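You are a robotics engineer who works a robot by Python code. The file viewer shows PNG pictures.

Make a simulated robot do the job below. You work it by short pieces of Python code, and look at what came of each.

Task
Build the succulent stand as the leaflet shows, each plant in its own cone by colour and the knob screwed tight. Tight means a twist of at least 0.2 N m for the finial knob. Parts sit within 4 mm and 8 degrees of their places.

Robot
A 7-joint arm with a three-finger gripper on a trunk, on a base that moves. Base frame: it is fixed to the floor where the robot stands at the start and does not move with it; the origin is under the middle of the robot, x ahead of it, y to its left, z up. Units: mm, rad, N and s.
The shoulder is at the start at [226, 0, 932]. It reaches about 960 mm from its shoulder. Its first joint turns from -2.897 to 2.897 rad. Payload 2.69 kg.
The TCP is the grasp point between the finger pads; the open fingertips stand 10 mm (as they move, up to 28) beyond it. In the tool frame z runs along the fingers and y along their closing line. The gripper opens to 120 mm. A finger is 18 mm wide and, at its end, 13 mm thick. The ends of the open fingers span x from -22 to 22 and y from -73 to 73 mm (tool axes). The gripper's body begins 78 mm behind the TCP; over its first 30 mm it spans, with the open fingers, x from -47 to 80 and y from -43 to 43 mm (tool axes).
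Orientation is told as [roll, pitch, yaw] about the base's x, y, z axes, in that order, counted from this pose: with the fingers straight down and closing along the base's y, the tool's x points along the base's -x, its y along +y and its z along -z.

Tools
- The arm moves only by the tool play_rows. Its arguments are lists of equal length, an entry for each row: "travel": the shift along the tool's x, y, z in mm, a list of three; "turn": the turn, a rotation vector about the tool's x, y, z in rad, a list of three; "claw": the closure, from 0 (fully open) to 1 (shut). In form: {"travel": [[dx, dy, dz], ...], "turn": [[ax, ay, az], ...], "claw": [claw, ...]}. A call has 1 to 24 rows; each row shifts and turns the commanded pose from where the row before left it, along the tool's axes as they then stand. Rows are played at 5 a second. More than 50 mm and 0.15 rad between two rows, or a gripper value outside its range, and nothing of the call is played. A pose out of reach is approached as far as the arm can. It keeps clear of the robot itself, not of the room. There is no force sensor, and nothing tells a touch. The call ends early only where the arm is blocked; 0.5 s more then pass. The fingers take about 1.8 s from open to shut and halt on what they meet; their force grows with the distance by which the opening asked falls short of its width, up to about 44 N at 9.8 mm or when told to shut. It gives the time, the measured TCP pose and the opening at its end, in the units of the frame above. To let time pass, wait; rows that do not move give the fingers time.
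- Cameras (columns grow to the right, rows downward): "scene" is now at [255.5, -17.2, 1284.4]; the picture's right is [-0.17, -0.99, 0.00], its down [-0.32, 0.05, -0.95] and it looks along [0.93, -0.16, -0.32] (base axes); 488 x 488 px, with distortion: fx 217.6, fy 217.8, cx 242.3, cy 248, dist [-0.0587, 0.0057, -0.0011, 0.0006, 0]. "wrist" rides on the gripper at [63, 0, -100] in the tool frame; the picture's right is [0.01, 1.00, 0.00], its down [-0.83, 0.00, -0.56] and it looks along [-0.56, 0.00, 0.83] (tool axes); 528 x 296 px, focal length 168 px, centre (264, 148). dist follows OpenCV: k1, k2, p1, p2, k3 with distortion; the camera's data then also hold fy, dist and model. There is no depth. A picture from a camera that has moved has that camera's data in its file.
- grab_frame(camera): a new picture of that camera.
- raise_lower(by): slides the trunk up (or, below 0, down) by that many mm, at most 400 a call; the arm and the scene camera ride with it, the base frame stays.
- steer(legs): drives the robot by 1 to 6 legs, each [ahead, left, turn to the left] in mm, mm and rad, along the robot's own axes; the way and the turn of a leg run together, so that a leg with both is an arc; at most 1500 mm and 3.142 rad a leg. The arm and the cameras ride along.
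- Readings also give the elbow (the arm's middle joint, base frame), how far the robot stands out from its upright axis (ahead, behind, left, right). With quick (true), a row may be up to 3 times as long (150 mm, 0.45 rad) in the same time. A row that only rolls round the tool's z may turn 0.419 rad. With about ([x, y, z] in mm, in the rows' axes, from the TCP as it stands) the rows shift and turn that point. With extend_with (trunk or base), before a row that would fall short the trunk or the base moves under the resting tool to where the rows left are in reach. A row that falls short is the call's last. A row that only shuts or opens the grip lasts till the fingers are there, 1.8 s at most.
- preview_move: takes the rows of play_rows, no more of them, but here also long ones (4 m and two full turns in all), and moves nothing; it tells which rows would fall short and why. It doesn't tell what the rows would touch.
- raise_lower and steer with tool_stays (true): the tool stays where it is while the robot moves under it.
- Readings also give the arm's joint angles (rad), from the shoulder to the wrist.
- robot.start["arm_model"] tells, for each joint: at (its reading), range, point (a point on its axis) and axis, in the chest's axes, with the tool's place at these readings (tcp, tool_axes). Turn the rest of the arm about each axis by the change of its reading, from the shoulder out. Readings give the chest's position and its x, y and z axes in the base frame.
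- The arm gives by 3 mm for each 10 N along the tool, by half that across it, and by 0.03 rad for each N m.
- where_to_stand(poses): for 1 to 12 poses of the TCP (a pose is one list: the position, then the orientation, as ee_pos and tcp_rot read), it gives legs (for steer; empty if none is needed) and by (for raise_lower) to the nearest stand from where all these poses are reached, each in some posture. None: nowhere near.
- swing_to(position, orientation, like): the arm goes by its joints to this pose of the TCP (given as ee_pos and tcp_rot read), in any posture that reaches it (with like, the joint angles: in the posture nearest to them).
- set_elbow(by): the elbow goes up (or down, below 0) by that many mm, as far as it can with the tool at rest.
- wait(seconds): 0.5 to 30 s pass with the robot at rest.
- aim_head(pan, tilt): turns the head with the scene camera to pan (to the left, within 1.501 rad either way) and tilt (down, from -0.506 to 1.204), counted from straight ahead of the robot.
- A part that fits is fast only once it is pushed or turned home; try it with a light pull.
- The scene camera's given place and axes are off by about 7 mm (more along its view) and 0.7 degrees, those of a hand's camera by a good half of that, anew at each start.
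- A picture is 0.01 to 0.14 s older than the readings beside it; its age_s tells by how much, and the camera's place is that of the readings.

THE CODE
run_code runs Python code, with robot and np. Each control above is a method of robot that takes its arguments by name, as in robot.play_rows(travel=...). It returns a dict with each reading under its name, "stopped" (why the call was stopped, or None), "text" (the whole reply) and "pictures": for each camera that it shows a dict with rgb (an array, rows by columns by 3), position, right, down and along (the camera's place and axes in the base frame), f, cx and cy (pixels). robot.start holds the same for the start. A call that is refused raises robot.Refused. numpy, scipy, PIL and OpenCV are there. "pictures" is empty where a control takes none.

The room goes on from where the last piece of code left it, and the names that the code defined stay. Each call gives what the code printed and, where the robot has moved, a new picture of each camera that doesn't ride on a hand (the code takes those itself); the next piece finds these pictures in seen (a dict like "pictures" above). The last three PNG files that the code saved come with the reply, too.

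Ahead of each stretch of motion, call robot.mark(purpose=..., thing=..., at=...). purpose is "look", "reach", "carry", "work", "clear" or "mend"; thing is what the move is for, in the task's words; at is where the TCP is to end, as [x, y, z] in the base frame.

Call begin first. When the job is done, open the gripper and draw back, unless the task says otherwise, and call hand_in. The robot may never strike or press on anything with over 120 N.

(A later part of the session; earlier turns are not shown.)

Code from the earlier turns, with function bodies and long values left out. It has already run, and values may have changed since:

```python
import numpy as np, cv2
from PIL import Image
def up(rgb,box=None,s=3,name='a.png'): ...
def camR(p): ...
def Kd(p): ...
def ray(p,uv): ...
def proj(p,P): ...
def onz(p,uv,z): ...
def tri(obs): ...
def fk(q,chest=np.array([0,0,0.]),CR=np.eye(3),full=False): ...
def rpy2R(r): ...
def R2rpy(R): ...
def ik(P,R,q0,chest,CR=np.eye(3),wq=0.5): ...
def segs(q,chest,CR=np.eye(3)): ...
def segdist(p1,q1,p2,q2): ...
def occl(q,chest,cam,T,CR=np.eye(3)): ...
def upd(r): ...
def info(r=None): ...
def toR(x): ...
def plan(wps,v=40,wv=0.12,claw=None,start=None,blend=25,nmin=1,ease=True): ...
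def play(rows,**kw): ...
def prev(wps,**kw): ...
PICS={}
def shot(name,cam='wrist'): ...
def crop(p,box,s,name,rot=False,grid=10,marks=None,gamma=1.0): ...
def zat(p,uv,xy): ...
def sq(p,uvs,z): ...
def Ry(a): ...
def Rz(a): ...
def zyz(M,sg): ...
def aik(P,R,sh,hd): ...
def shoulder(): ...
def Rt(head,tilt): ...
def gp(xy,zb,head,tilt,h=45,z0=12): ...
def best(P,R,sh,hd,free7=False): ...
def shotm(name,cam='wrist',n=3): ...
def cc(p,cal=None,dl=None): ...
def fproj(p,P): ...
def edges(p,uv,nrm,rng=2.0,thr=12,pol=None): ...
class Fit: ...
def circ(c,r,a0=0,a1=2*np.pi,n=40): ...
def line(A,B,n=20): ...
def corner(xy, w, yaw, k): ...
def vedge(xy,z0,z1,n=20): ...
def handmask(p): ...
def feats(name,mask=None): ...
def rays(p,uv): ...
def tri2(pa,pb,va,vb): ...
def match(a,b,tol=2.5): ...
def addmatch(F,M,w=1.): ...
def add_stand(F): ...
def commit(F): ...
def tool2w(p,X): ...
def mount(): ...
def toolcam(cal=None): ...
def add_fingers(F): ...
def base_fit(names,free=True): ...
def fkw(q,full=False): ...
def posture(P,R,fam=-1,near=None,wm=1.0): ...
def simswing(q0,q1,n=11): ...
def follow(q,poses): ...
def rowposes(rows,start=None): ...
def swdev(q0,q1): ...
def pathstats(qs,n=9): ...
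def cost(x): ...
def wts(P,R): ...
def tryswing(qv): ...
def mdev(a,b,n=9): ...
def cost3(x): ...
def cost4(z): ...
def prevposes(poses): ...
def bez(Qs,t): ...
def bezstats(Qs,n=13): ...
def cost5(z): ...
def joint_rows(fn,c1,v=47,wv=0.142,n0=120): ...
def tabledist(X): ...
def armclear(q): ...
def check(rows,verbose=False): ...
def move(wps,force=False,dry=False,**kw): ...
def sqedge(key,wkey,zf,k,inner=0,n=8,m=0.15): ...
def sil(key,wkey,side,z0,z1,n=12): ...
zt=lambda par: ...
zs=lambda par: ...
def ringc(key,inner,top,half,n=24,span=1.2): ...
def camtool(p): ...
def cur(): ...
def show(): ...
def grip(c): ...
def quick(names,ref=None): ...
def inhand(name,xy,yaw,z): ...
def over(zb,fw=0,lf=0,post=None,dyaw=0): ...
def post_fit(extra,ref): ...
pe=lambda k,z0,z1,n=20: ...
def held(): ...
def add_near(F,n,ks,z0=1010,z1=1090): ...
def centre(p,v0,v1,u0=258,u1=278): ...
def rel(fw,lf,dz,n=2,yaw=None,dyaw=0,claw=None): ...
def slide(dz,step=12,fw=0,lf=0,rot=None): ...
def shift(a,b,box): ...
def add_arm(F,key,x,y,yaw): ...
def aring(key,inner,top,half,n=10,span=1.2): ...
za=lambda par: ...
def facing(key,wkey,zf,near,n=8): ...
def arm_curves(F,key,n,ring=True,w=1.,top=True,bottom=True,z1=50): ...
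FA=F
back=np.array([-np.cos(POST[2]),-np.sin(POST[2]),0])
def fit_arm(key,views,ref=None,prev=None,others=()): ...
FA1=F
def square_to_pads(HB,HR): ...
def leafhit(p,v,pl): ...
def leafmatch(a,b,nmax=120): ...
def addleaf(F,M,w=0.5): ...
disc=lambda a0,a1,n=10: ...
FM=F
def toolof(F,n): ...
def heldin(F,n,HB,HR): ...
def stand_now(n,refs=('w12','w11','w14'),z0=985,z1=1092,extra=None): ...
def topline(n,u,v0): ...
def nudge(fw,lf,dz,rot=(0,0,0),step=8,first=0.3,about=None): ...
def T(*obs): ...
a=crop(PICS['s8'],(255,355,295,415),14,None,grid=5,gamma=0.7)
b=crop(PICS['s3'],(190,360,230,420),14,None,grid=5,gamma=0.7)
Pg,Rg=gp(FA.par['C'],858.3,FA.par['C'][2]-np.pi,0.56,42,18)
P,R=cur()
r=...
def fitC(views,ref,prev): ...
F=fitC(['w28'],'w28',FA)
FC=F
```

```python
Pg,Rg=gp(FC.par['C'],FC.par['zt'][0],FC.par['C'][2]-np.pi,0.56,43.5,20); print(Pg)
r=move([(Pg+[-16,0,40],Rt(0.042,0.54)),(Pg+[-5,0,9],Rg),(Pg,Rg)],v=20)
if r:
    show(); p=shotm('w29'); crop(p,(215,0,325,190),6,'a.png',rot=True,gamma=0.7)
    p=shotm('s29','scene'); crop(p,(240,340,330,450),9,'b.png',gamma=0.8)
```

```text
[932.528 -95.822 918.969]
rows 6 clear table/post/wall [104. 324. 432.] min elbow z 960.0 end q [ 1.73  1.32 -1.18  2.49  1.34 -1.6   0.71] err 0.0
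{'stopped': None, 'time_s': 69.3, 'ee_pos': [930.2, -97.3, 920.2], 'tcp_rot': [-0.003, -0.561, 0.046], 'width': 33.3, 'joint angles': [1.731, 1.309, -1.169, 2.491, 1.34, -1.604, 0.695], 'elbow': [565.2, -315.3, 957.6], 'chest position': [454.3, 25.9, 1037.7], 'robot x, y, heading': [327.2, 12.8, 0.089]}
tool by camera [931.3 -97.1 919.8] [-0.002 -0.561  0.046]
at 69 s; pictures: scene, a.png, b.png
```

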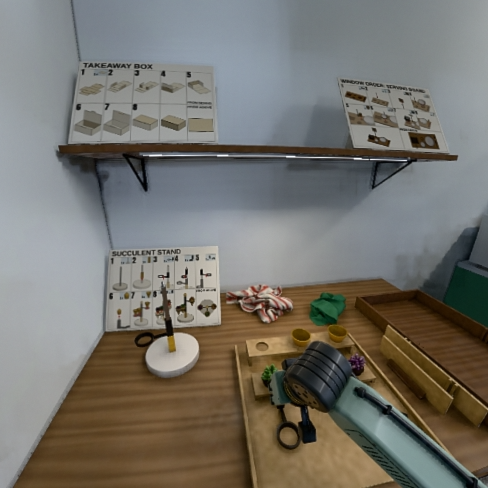

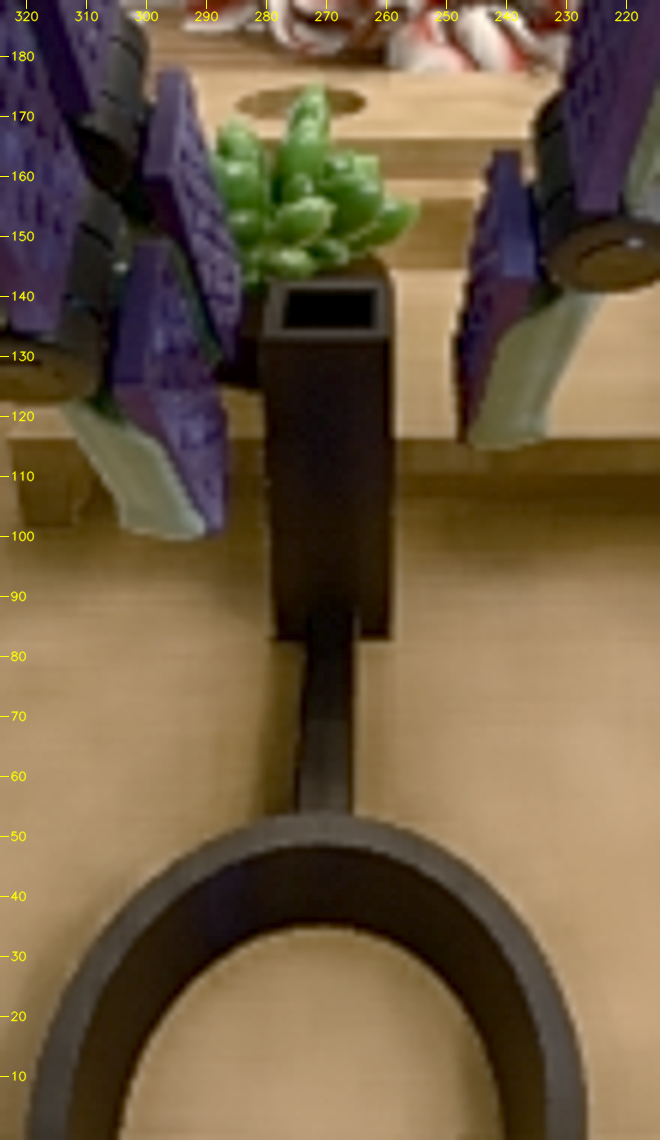

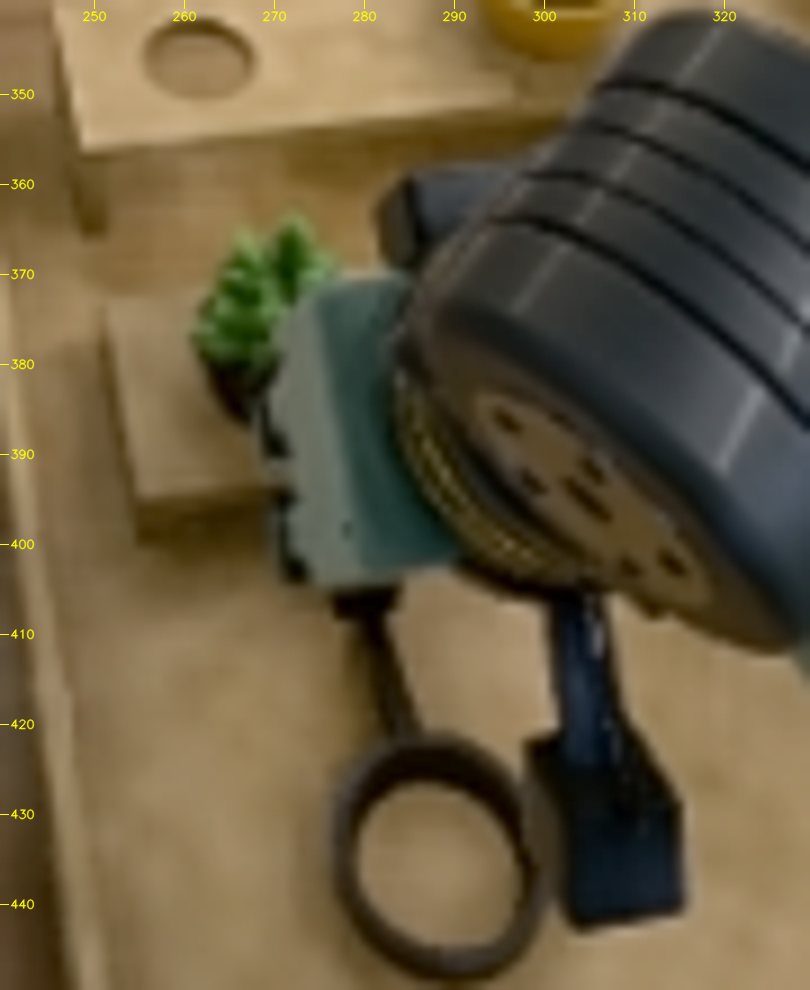

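```python
def shift_grip(d,c,cmid):
    P,R=cur(); r=play(dict(travel=[(R.T@np.array(d,float)).tolist(),[0,0,0]],turn=[[0,0,0]]*2,claw=[cmid,c])); info(); return r
shift_grip([1.0,1.7,-0.5],0.93,0.76); p=shotm('w30'); show()
F=fitC(['w28','w29','w30'],'w30',FC); F.sig['dl_w30'][:]=1e-3
F.cur=[c for c in F.cur if c['name']!='w30']
for n in('w30',):
    F.curve(n,aring('C',0,1,'far',14,1.3),rng=1.3,w=0.8,thr=18); F.curve(n,aring('C',1,0,'far',12,1.0),rng=1.3,w=0.8,thr=18)
    for k in range(4): F.curve(n,sqedge('C','aw',za,k,1),rng=1.0,w=0.6,thr=8)
    F.curve(n,facing('C','aw',za,True),rng=1.0,w=0.7,thr=8)
    for sd in(1,-1): F.curve(n,sil('C','aw',sd,861,872,8),rng=1.3)
    for t0,t1 in((0.05,0.22),(0.78,0.95)):
        F.curve(n,(lambda t0,t1:lambda par,p:(lambda A,B:line(A+(B-A)*t0,A+(B-A)*t1,4))(np.r_[corner(par['C'],par['aw'][0],par['C'][2],2),par['zt'][0]],np.r_[corner(par['C'],par['aw'][0],par['C'][2],3),par['zt'][0]]))(t0,t1),rng=1.3)
F.solve((2.5,1.3,1),keys=['zt','C','aw','ah','L','ring','dl_w28','dl_w29']); F.draw('w30',(215,0,325,160),7,'a.png',0.7); FC=F
HB,HR=inhand('w30',F.par['C'],F.par['C'][2]-np.pi,F.par['zt'][0]); print(HB,HR)
```

```text
{'stopped': None, 'time_s': 70.4, 'ee_pos': [931.8, -95.6, 919.9], 'tcp_rot': [-0.003, -0.561, 0.046], 'width': 19.2, 'joint angles': [1.724, 1.311, -1.171, 2.489, 1.337, -1.604, 0.702], 'elbow': [564.7, -317.2, 960.1], 'chest position': [454.4, 25.9, 1037.6], 'robot x, y, heading': [327.2, 12.8, 0.089]}
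tool by camera [932.7 -96.5 920.2] [-0.003 -0.56   0.045]
zt [858.139] +- [0.281]
C [944.061 -95.929   3.185] +- [0.315 0.083 0.002]
aw [18.556 13.291] +- [0.081 0.096]
ah [54.601] +- [0.123]
L [72.001] +- [0.192]
ring [22.396 18.791  9.225  4.169] +- [0.229 0.133 0.228 0.18 ]
dl_w28 [-0.339  0.416  0.187 -0.208 -0.17  -0.165] +- [0.24  0.295 0.451 0.935 0.957 0.977]
dl_w29 [-1.122  0.606 -0.379 -0.3   -0.156 -0.366] +- [0.167 0.196 0.317 0.959 0.961 0.951]
res [('w19', 8, 0.1, 0.18), ('w19', 10, -0.05, 0.19), ('w19', 10, 0.16, 0.19), ('w20', 9, 0.05, 0.17), ('w20', 10, 0.04, 0.08), ('w20', 10, 0.1, 0.13), ('s8', 6, 0.15, 0.15), ('s8', 10, 0.05, 0.05), ('s8', 10, -0.03, 0.07), ('s3', 8, 0.22, 0.22), ('s3', 10, 0.03, 0.04), ('s3', 10, 0.0, 0.06), ('s8', 10, -0.03, 0.04), ('s3', 10, 0.26, 0.26), ('w28', 5, -0.03, 0.12), ('w28', 11, 0.04, 0.11), ('w28', 4, 0.04, 0.1), ('w28', 8, -0.37, 0.37), ('w28', 8, 0.11, 0.11), ('w28', 8, -0.21, 0.21), ('w28', 8, -0.02, 0.06), ('w28', 8, -0.09, 0.09), ('w28', 4, -0.09, 0.09), ('w28', 4, 0.04, 0.04), ('w29', 8, -0.03, 0.09), ('w29', 12, -0.08, 0.11), ('w29', 10, -0.07, 0.22), ('w29', 12, -0.01, 0.16), ('w29', 8, 0.47, 0.47), ('w29', 8, 0.01, 0.1), ('w29', 8, -0.1, 0.1), ('w29', 8, 0.02, 0.08), ('w29', 8, 0.23, 0.23), ('w29', 3, -0.1, 0.1), ('w29', 4, 0.09, 0.09), ('w30', 12, -0.13, 0.17), ('w30', 12, 0.06, 0.13), ('w30', 8, 0.07, 0.07), ('w30', 8, -0.07, 0.12), ('w30', 8, 0.18, 0.18), ('w30', 8, -0.18, 0.18), ('w30', 8, -0.13, 0.13), ('w30', 8, 0.02, 0.09), ('w30', 8, 0.06, 0.13), ('w30', 4, -0.09, 0.09), ('w30', 4, 0.02, 0.02)]
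[23.302  0.28  58.674] [[-0.847 -0.002 -0.531]
 [-0.     1.    -0.003]
 [ 0.531 -0.002 -0.847]]
at 70 s; pictures: scene, a.png
```

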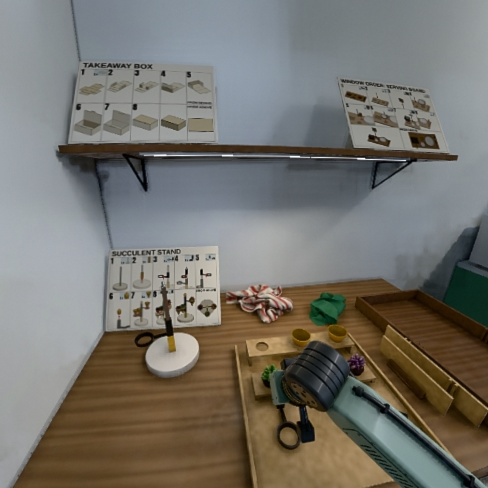

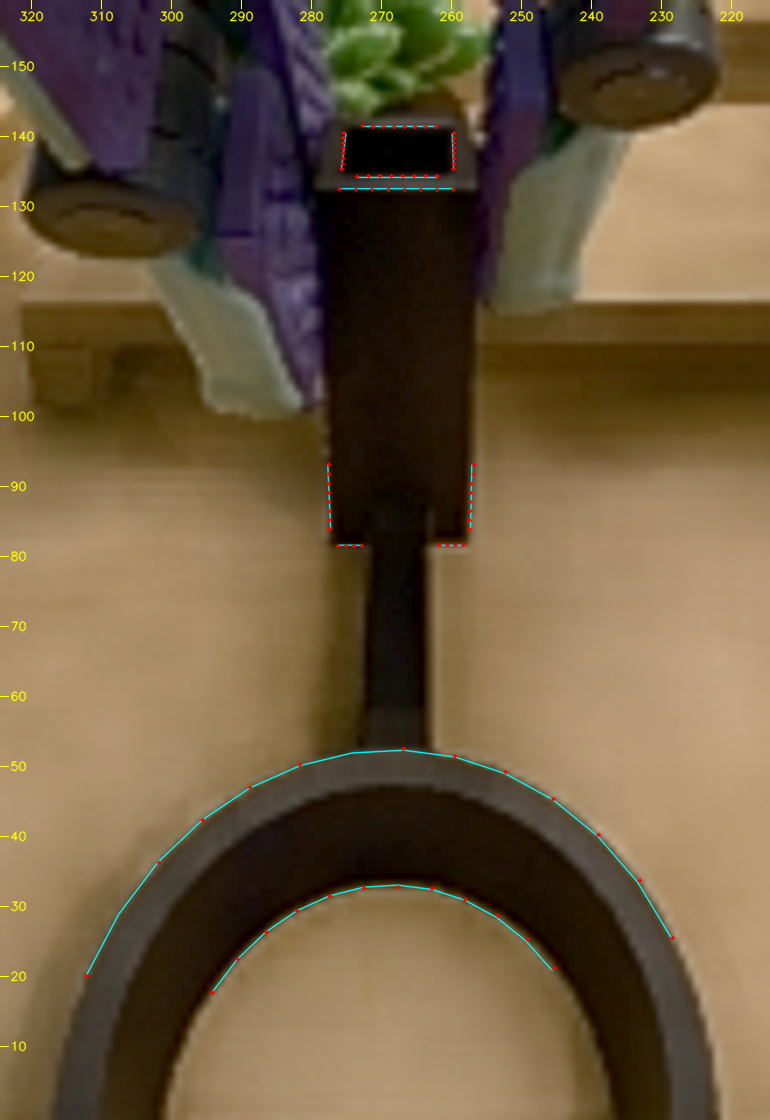

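```python
HB[1]=0.15; HR=square_to_pads(HB,HR)[1]
POST=np.array([1126.0,199.3,0.346])
P,R=cur(); Pa,Ra=over(1120,0,-24)
robot.mark(purpose='carry',thing='second arm',at=over(988.7)[0].tolist())
r=move([(P+[-5,0,45],R),(P+[25,45,140],Rt(0.1,0.55)),((1075,75,1178),Rt(0.3,0.56)),(Pa,Ra)],v=40)
if r:
    held(); p=shotm('w31'); crop(p,(205,0,345,160),7,'a.png',rot=True,gamma=0.8)
```

```text
rows 13 clear table/post/wall [123. 155. 219.] min elbow z 972.0 end q [ 0.72  1.98 -1.06  1.5   1.63 -1.63  0.64] err 0.0
{'stopped': None, 'time_s': 73.5, 'ee_pos': [1125.0, 173.4, 1182.3], 'tcp_rot': [-0.005, -0.564, 0.341], 'width': 19.2, 'joint angles': [0.712, 1.974, -1.054, 1.499, 1.611, -1.641, 0.646], 'elbow': [840.3, -127.4, 1194.5], 'chest position': [455.6, 26.6, 1037.5], 'robot x, y, heading': [327.2, 12.8, 0.089]}
sleeve bottom fw,left,z [   1.38  -23.84 1119.9 ] rot err [-0.003 -0.003 -0.007]
at 73 s; pictures: scene, a.png
```

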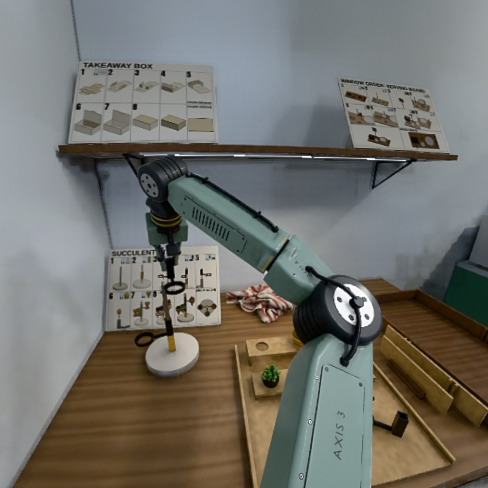

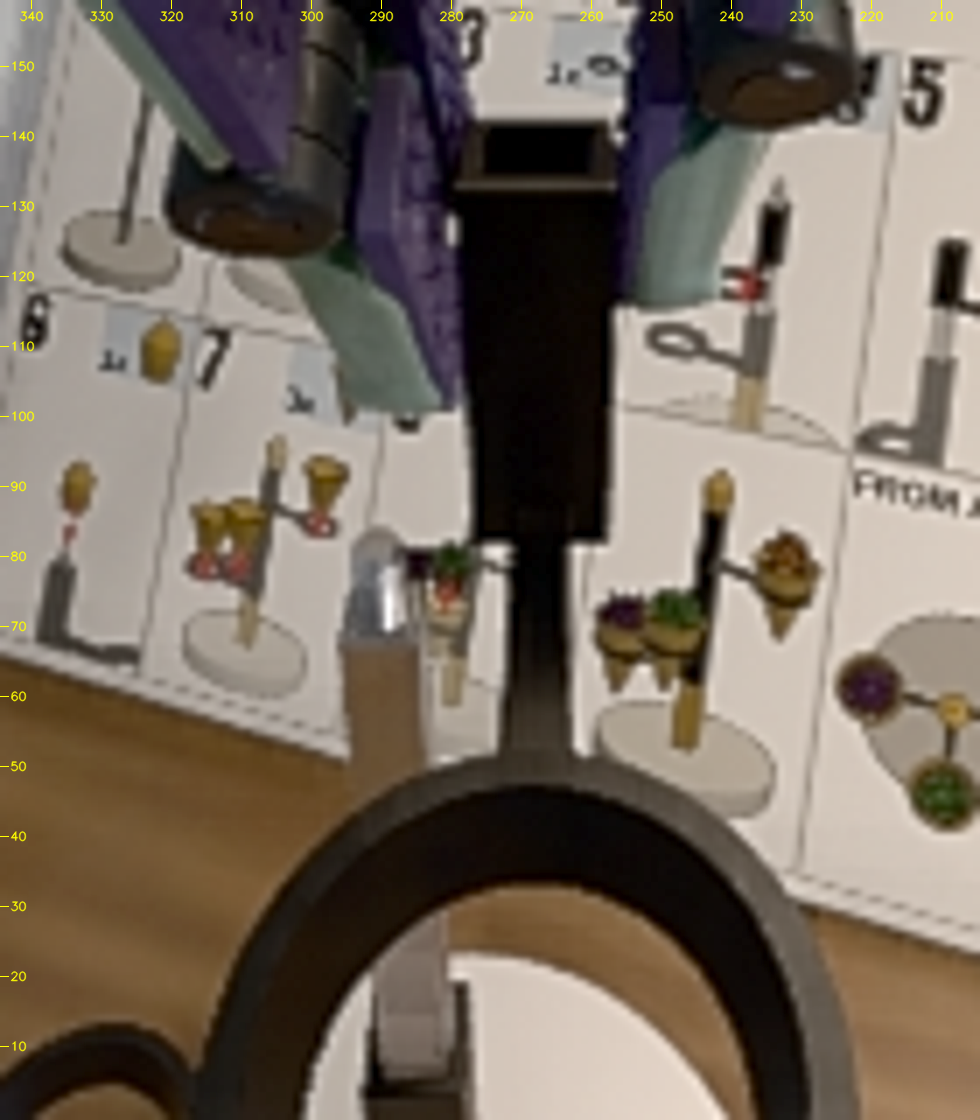

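```python
def stand2(n,refs,curves,p0,sig=(2,2,0.004)):
    F=Fit(); F.add('dl_'+n,np.zeros(6),[.7,.7,.7,1,1,1])
    F.add('pl',FM.par['pl'],1e-4); F.add('post',p0,list(sig)); F.add('pw',FM.par['pw'],0.1); F.add('disc',FM.par['disc'],1e-3); F.add('ztop',FM.par['ztop'],1e-3)
    for c in curves: F.curve(n,c,rng=1.3,thr=8)
    for r_ in refs:
        M=leafmatch(r_,n,80)
        if M: addleaf(F,M)
    return F
for n in('w11','w12','w13','w14','w15'): PICS[n]['dl']=FM.par['dl_'+n].copy()
topedge=lambda par,p:sqedge('post','pw',lambda par:par['ztop'][0]-0.4,0,0,8,0.2)(par,p)
F=stand2('w31',('w12','w11','w14'),[pe(0,1078,1095,10),pe(2,1070,1088,10),pe(0,1005,1020,8),pe(2,1000,1020,8),disc(-0.35,0.3,14),topedge],[1126,199.3,0.35])
F.solve((2,1,1),keys=['post','dl_w31']); d,e=heldin(F,'w31',HB,HR); F.draw('w31',(235,0,310,95),11,'a.png')
def ringline(n):
    p=PICS[n]; o=[]
    for u,v in((267,33),(245,21),(294,18),(259,81.5),(275.5,81.5),(267,141.5)):
        off,st=edges(p,np.array([[u+k,v] for k in(-1,0,1)],float),np.array([[0,1.]]*3),2,8); o.append(round(v+off.mean(),2))
    return o
print(ringline('w30'),ringline('w31'))
```

```text
post [1126.514  199.624    0.35 ] +- [0.2   0.248 0.004]
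dl_w31 [ 0.226  0.211  0.177 -0.343  0.047 -0.666] +- [0.352 0.27  0.267 0.626 0.739 0.54 ]
res [('w31', 10, -0.18, 0.18), ('w31', 6, -0.11, 0.12), ('w31', 7, 0.66, 0.66), ('w31', 8, 0.1, 0.19), ('w31', 14, -0.06, 0.08), ('w31', 5, -0.03, 0.03)]
w31 bottom fw,left,z [   0.99  -23.78 1120.06] rot [-0.004 -0.003 -0.01 ]
[np.float64(32.73), np.float64(21.11), np.float64(17.65), np.float64(81.62), np.float64(81.51), np.float64(141.39)] [np.float64(32.74), np.float64(21.15), np.float64(17.71), np.float64(81.66), np.float64(81.62), np.float64(142.41)]
at 73 s; pictures: a.png
```

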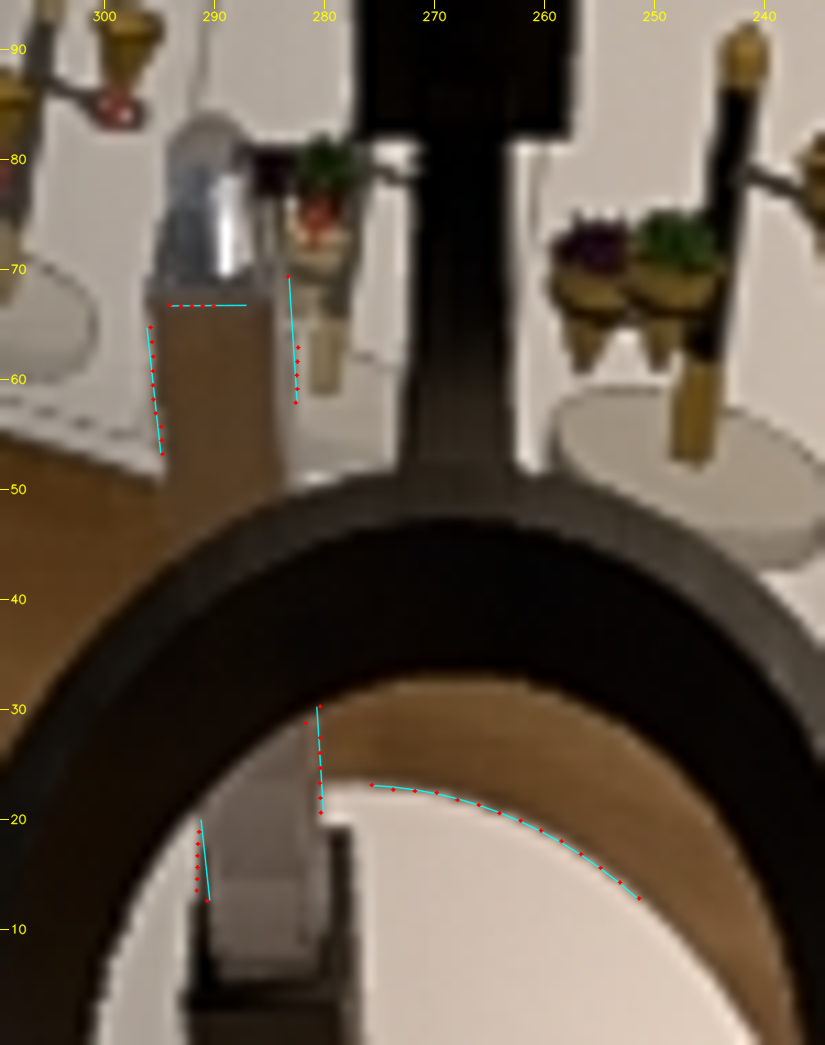

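```python
POST=np.array([1126.5,199.6,0.348])
nudge(-0.5,23.8,-18.5,(0.004,0.003,0.007),step=8,first=0.12)
p=shotm('w32')
F=stand2('w32',('w12','w14','w13'),[pe(0,1058,1085,12),pe(1,1058,1085,12),pe(0,995,1008,8),pe(1,995,1008,8),disc(-0.35,0.1,8),disc(0.6,0.85,6)],[1126.5,199.6,0.35],(0.25,0.4,0.004))
F.solve((1.5,1,1),keys=['post','dl_w32']); d,e=heldin(F,'w32',HB,HR); held(); F.draw('w32',(230,0,305,95),11,'a.png')
```

```text
rows 6 clear table/post/wall [143. 135. 196.] min elbow z 1189.0 end q [ 0.69  1.96 -1.08  1.55  1.6  -1.62  0.71] err 0.0
{'stopped': None, 'time_s': 75.1, 'ee_pos': [1116.1, 196.6, 1164.3], 'tcp_rot': [0.002, -0.558, 0.348], 'width': 19.2, 'joint angles': [0.695, 1.963, -1.08, 1.552, 1.611, -1.618, 0.705], 'elbow': [841.7, -121.7, 1191.5], 'chest position': [455.5, 26.6, 1037.3], 'robot x, y, heading': [327.2, 12.8, 0.089]}
post [1126.316  199.558    0.35 ] +- [0.197 0.195 0.004]
dl_w32 [-0.268 -0.541 -0.868  0.744 -0.078  0.33 ] +- [0.308 0.348 0.268 0.824 0.695 0.564]
res [('w32', 10, 0.28, 0.28), ('w32', 12, -0.08, 0.08), ('w32', 8, 0.65, 0.65), ('w32', 8, -0.34, 0.34), ('w32', 3, 0.49, 0.49), ('w32', 6, -0.01, 0.03)]
w32 bottom fw,left,z [  -0.6     0.3  1101.52] rot [ 0.001  0.003 -0.002]
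sleeve bottom fw,left,z [   0.31    0.59 1101.75] rot err [0.001 0.003 0.   ]
at 75 s; pictures: scene, a.png
```

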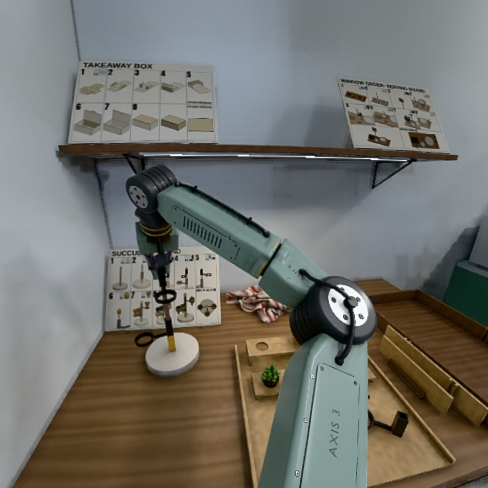

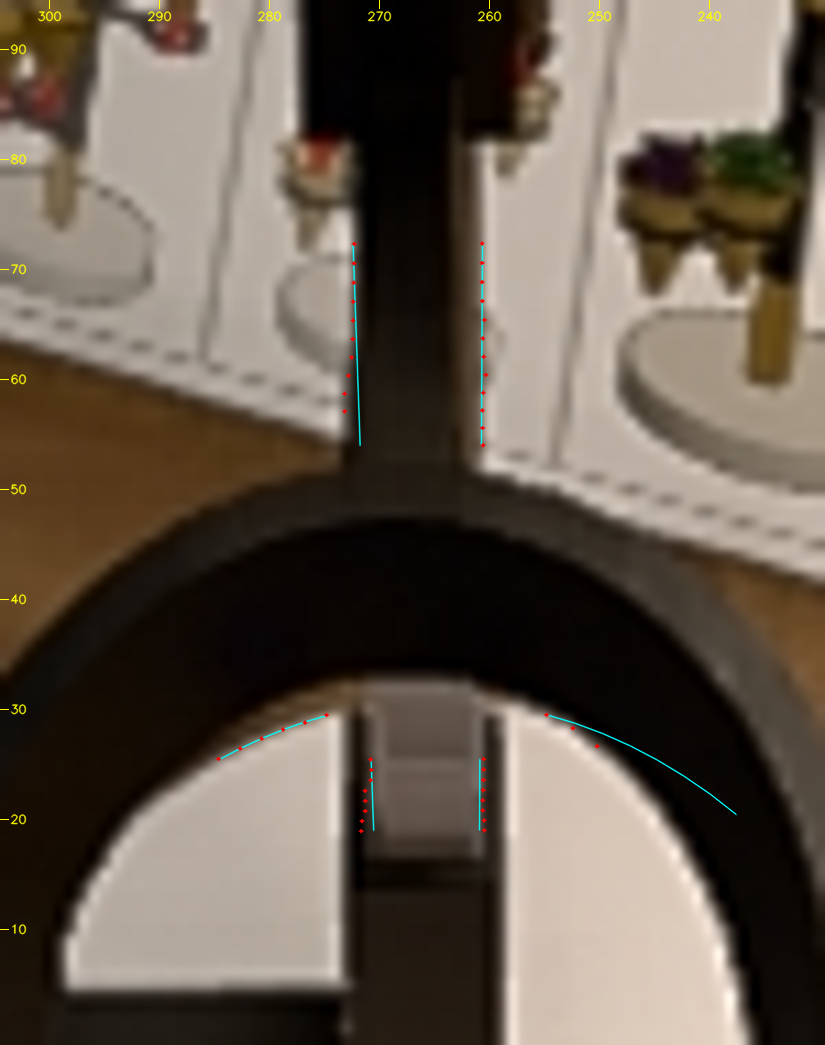

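```python
nudge(0.3,-0.3,-9.5,(0,-0.002,0),step=4); d,e=held(); shotm('w33')
print('leaflet',shift('w32','w33',(205,70,252,110)),ringline('w33'))
if d[2]<1095:
    r=slide(988.7-d[2]+0.3,12,-0.3,0)
    held(); p=shotm('w34'); crop(p,(195,0,385,225),5,'a.png',rot=True,gamma=0.8); print(ringline('w34'))
    p=shotm('s34','scene'); crop(p,(105,250,215,385),8,'b.png')
```

```text
rows 4 clear table/post/wall [140. 127. 196.] min elbow z 1185.0 end q [ 0.7   1.95 -1.09  1.58  1.6  -1.61  0.72] err 0.0
{'stopped': None, 'time_s': 76.0, 'ee_pos': [1116.2, 195.9, 1154.8], 'tcp_rot': [0.0, -0.558, 0.348], 'width': 19.2, 'joint angles': [0.7, 1.948, -1.087, 1.574, 1.599, -1.607, 0.716], 'elbow': [843.1, -124.0, 1185.1], 'chest position': [455.6, 26.6, 1037.3], 'robot x, y, heading': [327.2, 12.8, 0.089]}
sleeve bottom fw,left,z [   1.27   -0.79 1092.29] rot err [-0.001  0.002  0.001]
leaflet (array([-0.3 ,  2.91]), 0.995) [np.float64(32.71), np.float64(21.18), np.float64(17.97), np.float64(81.63), np.float64(81.59), np.float64(142.42)]
rows 10 clear table/post/wall [102.  48. 195.] min elbow z 1134.0 end q [ 0.76  1.81 -1.2   1.78  1.48 -1.49  0.82] err 0.0
{'stopped': None, 'time_s': 78.4, 'ee_pos': [1117.5, 196.2, 1051.5], 'tcp_rot': [-0.003, -0.561, 0.347], 'width': 19.2, 'joint angles': [0.764, 1.812, -1.206, 1.789, 1.478, -1.484, 0.819], 'elbow': [847.4, -155.9, 1136.3], 'chest position': [455.7, 25.5, 1038.9], 'robot x, y, heading': [327.2, 12.8, 0.089]}
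sleeve bottom fw,left,z [  1.3   -0.51 990.84] rot err [-0.    -0.003 -0.001]
[np.float64(32.78), np.float64(21.18), np.float64(18.21), np.float64(82.4), np.float64(82.85), np.float64(140.75)]
at 78 s; pictures: scene, a.png, b.png
```

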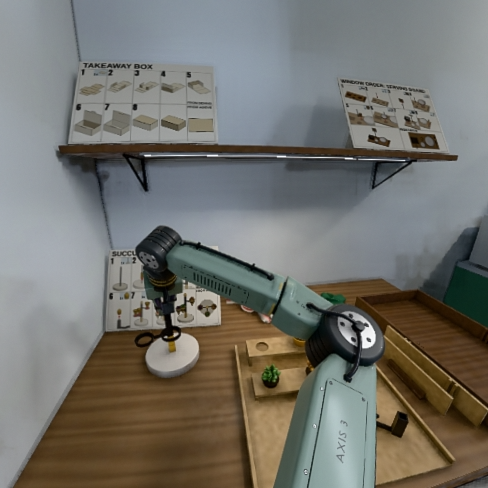

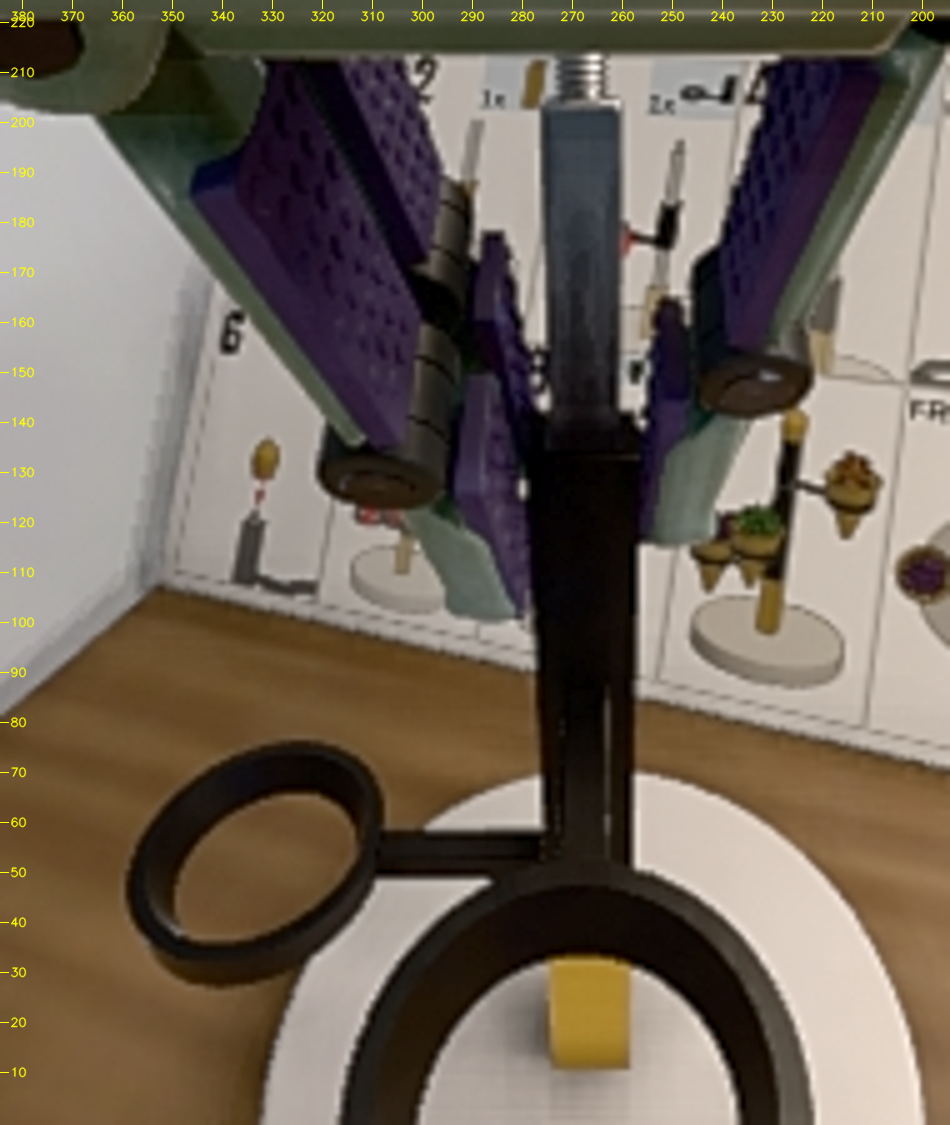

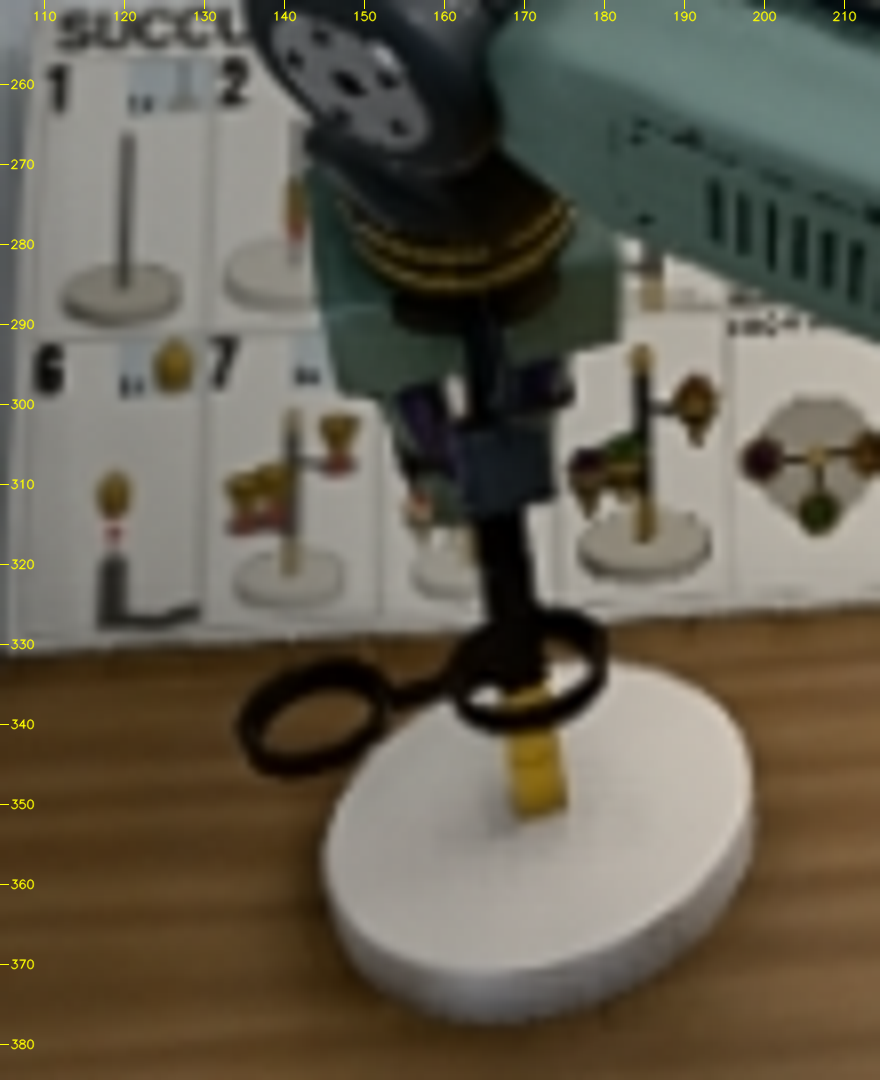

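```python
robot.mark(purpose='work',thing='second arm',at=(cur()[0]+[0,0,-2]).tolist())
rel(0,0,-2.5,2); held(); shotm('w35'); print('moved',shift('w34','w35',(150,130,205,200)),shift('w34','w35',(320,20,365,82)))
B=FA1.par['B']; print(B)
for t in(0.25,0.35,0.45,0.55):
    a=posture(*gp(B,858.3,B[2]+np.pi/2,t,42,18),-1); b=posture(*gp(POST,1119,POST[2],t,42,18),-1)
    print(t,a and (a[0].round(2),round(a[1],2),a[2].round()),b and (b[0].round(2),round(b[1],2)))
```

```text
{'stopped': None, 'time_s': 79.0, 'ee_pos': [1117.4, 196.2, 1051.4], 'tcp_rot': [-0.003, -0.563, 0.347], 'width': 19.2, 'joint angles': [0.766, 1.812, -1.204, 1.791, 1.477, -1.482, 0.822], 'elbow': [847.4, -155.9, 1136.3], 'chest position': [455.8, 25.4, 1038.8], 'robot x, y, heading': [327.3, 12.8, 0.089]}
sleeve bottom fw,left,z [  0.33  -0.43 990.05] rot err [-0.001 -0.004 -0.001]
moved (array([ 0.16, -0.19]), 0.995) (array([ 0.1 , -0.12]), 0.999)
[ 852.27  -337.134    1.009]
0.25 (array([ 1.79,  1.89, -1.6 ,  1.63,  2.  , -1.75, -2.65]), np.float64(0.26), array([ 549., -310., 1150.])) (array([ 0.46,  2.05, -1.18,  1.13,  1.74, -1.89,  0.53]), np.float64(0.12))
0.35 (array([ 1.71,  1.94, -1.7 ,  1.53,  2.09, -1.78, -2.7 ]), np.float64(0.22), array([ 574., -304., 1165.])) (array([ 0.53,  2.  , -1.1 ,  1.26,  1.67, -1.83,  0.59]), np.float64(0.17))
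0.45 (array([ 1.63,  1.98, -1.82,  1.44,  2.18, -1.82, -2.76]), np.float64(0.18), array([ 601., -297., 1175.])) (array([ 0.57,  1.94, -1.03,  1.39,  1.58, -1.79,  0.64]), np.float64(0.22))
0.55 (array([ 1.54,  2.01, -1.95,  1.34,  2.27, -1.87, -2.83]), np.float64(0.14), array([ 629., -290., 1181.])) (array([ 0.62,  1.9 , -0.99,  1.51,  1.52, -1.73,  0.69]), np.float64(0.26))
at 79 s; pictures: scene
```

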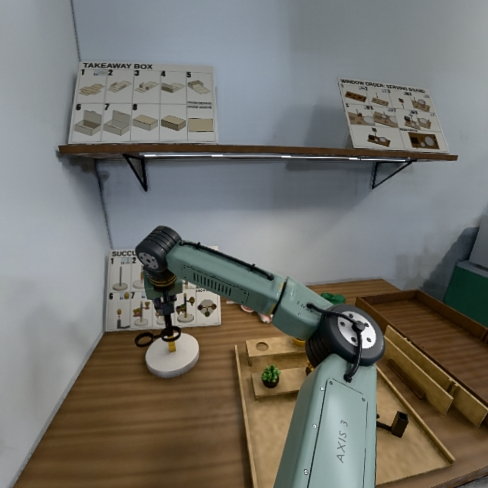

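```python
TB=0.42; hB=B[2]+np.pi/2; Pg,Rg=gp(B,858.3,hB,TB,42,18); print(Pg)
robot.mark(purpose='clear',thing='second arm',at=(cur()[0]+55*back+[0,0,20]).tolist())
grip(0.68); P,R=cur()
r=move([(P+50*back+[0,0,22],R)],v=30)
if r:
    shotm('w36')
    robot.mark(purpose='reach',thing='third arm',at=Pg.tolist())
    r=move([((1000,40,1070),Rt(0.85,0.45)),((945,-110,1045),Rt(1.45,0.35)),((905,-230,1015),Rt(2.05,0.32)),(Pg+[20,28,70],Rt(hB,0.34),0.69)],v=45,wv=0.14)
    if r:
        show(); p=shotm('w37'); crop(p,(120,0,400,190),4.5,'a.png',rot=True,gamma=0.8)
        p=shotm('s37','scene'); crop(p,(115,270,215,385),8,'b.png')
```

```text
[ 858.484 -341.042  916.736]
{'stopped': None, 'time_s': 79.9, 'ee_pos': [1115.3, 195.3, 1048.9], 'tcp_rot': [0.001, -0.557, 0.352], 'width': 38.2, 'joint angles': [0.768, 1.805, -1.208, 1.794, 1.482, -1.48, 0.815], 'elbow': [845.3, -157.4, 1137.1], 'chest position': [455.8, 25.5, 1038.6], 'robot x, y, heading': [327.1, 12.8, 0.089]}
rows 3 clear table/post/wall [105.  61. 199.] min elbow z 1137.0 end q [ 0.86  1.83 -1.12  1.92  1.55 -1.53  0.87] err 0.0
{'stopped': None, 'time_s': 81.0, 'ee_pos': [1069.2, 178.1, 1069.8], 'tcp_rot': [0.002, -0.558, 0.352], 'width': 38.2, 'joint angles': [0.859, 1.829, -1.117, 1.922, 1.55, -1.531, 0.869], 'elbow': [822.6, -180.3, 1141.0], 'chest position': [455.3, 25.9, 1036.8], 'robot x, y, heading': [327.2, 12.8, 0.089]}
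rows 18 clear table/post/wall [ 81. 115. 226.] min elbow z 1028.0 end q [ 1.66  1.87 -1.44  1.49  2.04 -2.01 -2.56] err 0.0
{'stopped': None, 'time_s': 85.1, 'ee_pos': [876.1, -311.4, 986.9], 'tcp_rot': [-0.002, -0.34, 2.574], 'width': 38.2, 'joint angles': [1.672, 1.888, -1.468, 1.501, 2.068, -1.981, -2.566], 'elbow': [588.4, -303.1, 1156.3], 'chest position': [454.9, 26.3, 1038.2], 'robot x, y, heading': [327.2, 12.8, 0.089]}
tool by camera [ 875.5 -310.9  986.6] [-0.    -0.339  2.575]
at 85 s; pictures: scene, a.png, b.png
```

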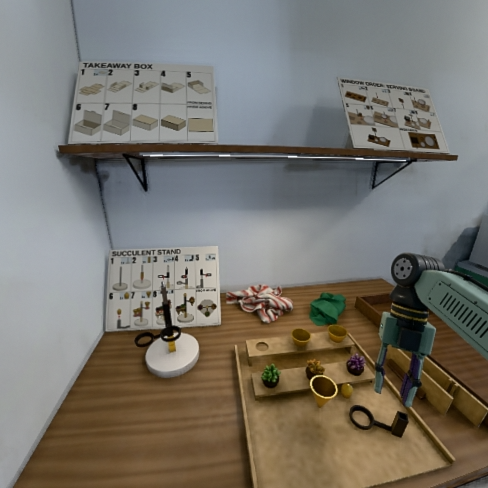

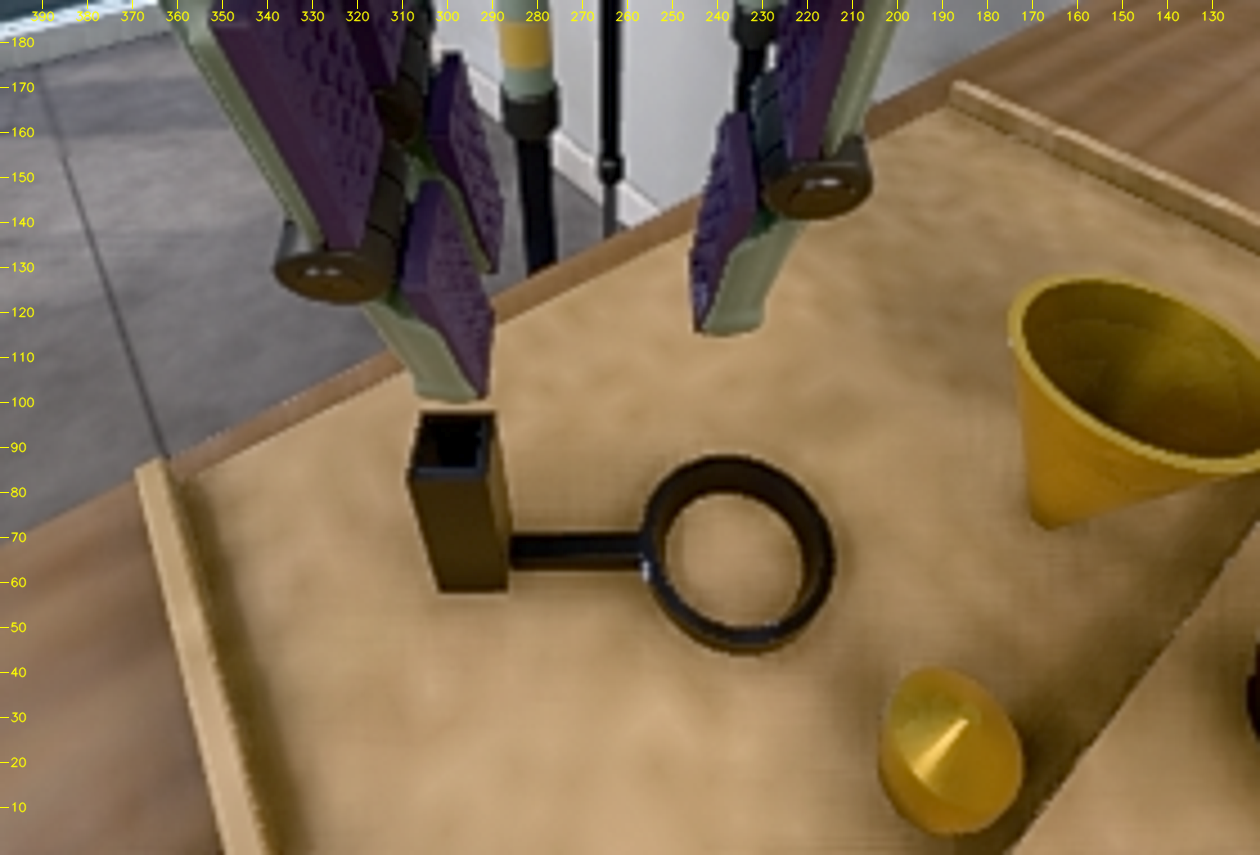

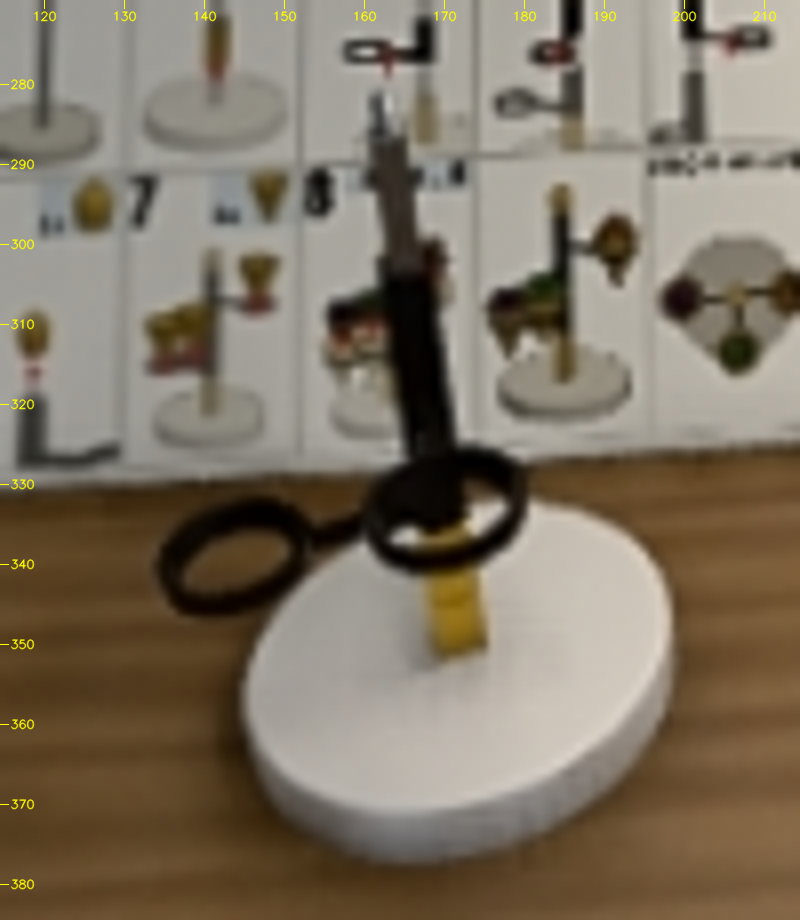

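```python
def fitB(views,ref,prev,far=('s8','w19')):
    F=fit_arm('B',list(far)+views,ref,prev=prev)
    F.p0['L'][:]=72.1;F.sig['L'][:]=0.2;F.p0['aw'][:]=[18.56,13.28];F.sig['aw'][:]=0.1;F.p0['ah'][:]=54.65;F.sig['ah'][:]=0.12;F.p0['zt'][:]=858.3
    F.p0['ring'][:]=[22.35,18.75,9.2,4.15];F.sig['ring'][:]=0.15
    for n in views:
        for k in range(4): F.curve(n,sqedge('B','aw',za,k,1),rng=1.0,w=0.6,thr=8)
        F.curve(n,facing('B','aw',za,True),rng=1.0,w=0.7,thr=8)
    return F
F=fitB(['w37'],'w37',FA1); F.solve((3,1.5,1),keys=['zt','B','dl_s8','dl_w19']); F.draw('w37',(205,35,320,110),10,'a.png',0.8); FB=F
hB=F.par['B'][2]+np.pi/2; Pg,Rg=gp(F.par['B'],F.par['zt'][0],hB,TB,41,18); print(Pg)
r=move([(Pg-44*Rg[:,2],Rt(hB,0.38)),(Pg,Rg)],v=22)
if r:
    show(); p=shotm('w38'); crop(p,(150,50,320,190),7,'b.png',rot=True,gamma=0.7)
```

```text
zt [858.742] +- [0.344]
B [ 850.991 -336.357    1.013] +- [0.225 0.096 0.003]
dl_s8 [ 0.02  -0.045 -0.029 -0.039 -0.013 -0.102] +- [0.502 0.525 0.526 0.808 0.802 0.863]
dl_w19 [-0.265 -0.244 -1.212  0.522 -0.424 -0.063] +- [0.37  0.417 0.445 0.939 0.921 0.96 ]
res [('s8', 10, -0.01, 0.1), ('s8', 10, -0.2, 0.2), ('s8', 10, 0.06, 0.07), ('s8', 12, -0.02, 0.04), ('s8', 12, 0.04, 0.05), ('s8', 8, 0.17, 0.17), ('s8', 8, 0.01, 0.02), ('w19', 10, -0.07, 0.16), ('w19', 10, -0.12, 0.14), ('w19', 10, 0.14, 0.14), ('w19', 12, -0.02, 0.07), ('w19', 12, 0.08, 0.08), ('w19', 8, 0.5, 0.5), ('w19', 8, 0.08, 0.08), ('w37', 10, 0.07, 0.07), ('w37', 10, -0.23, 0.23), ('w37', 10, 0.08, 0.1), ('w37', 12, -0.03, 0.06), ('w37', 12, 0.05, 0.13), ('w37', 8, 0.03, 0.05), ('w37', 8, -0.11, 0.11), ('w37', 8, 0.17, 0.17), ('w37', 8, 0.38, 0.38)]
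[ 857.218 -340.241  916.177]
rows 6 clear table/post/wall [120. 529. 647.] min elbow z 1116.0 end q [ 1.68  1.79 -1.58  1.47  1.98 -1.97 -2.66] err 0.0
{'stopped': None, 'time_s': 86.7, 'ee_pos': [858.0, -340.7, 916.3], 'tcp_rot': [0.002, -0.42, 2.582], 'width': 38.2, 'joint angles': [1.677, 1.838, -1.623, 1.471, 2.026, -1.925, -2.674], 'elbow': [585.8, -311.8, 1130.8], 'chest position': [455.8, 25.4, 1037.2], 'robot x, y, heading': [327.2, 12.8, 0.089]}
tool by camera [ 855.5 -339.1  916.9] [ 0.003 -0.419  2.581]
at 87 s; pictures: scene, a.png, b.png
```

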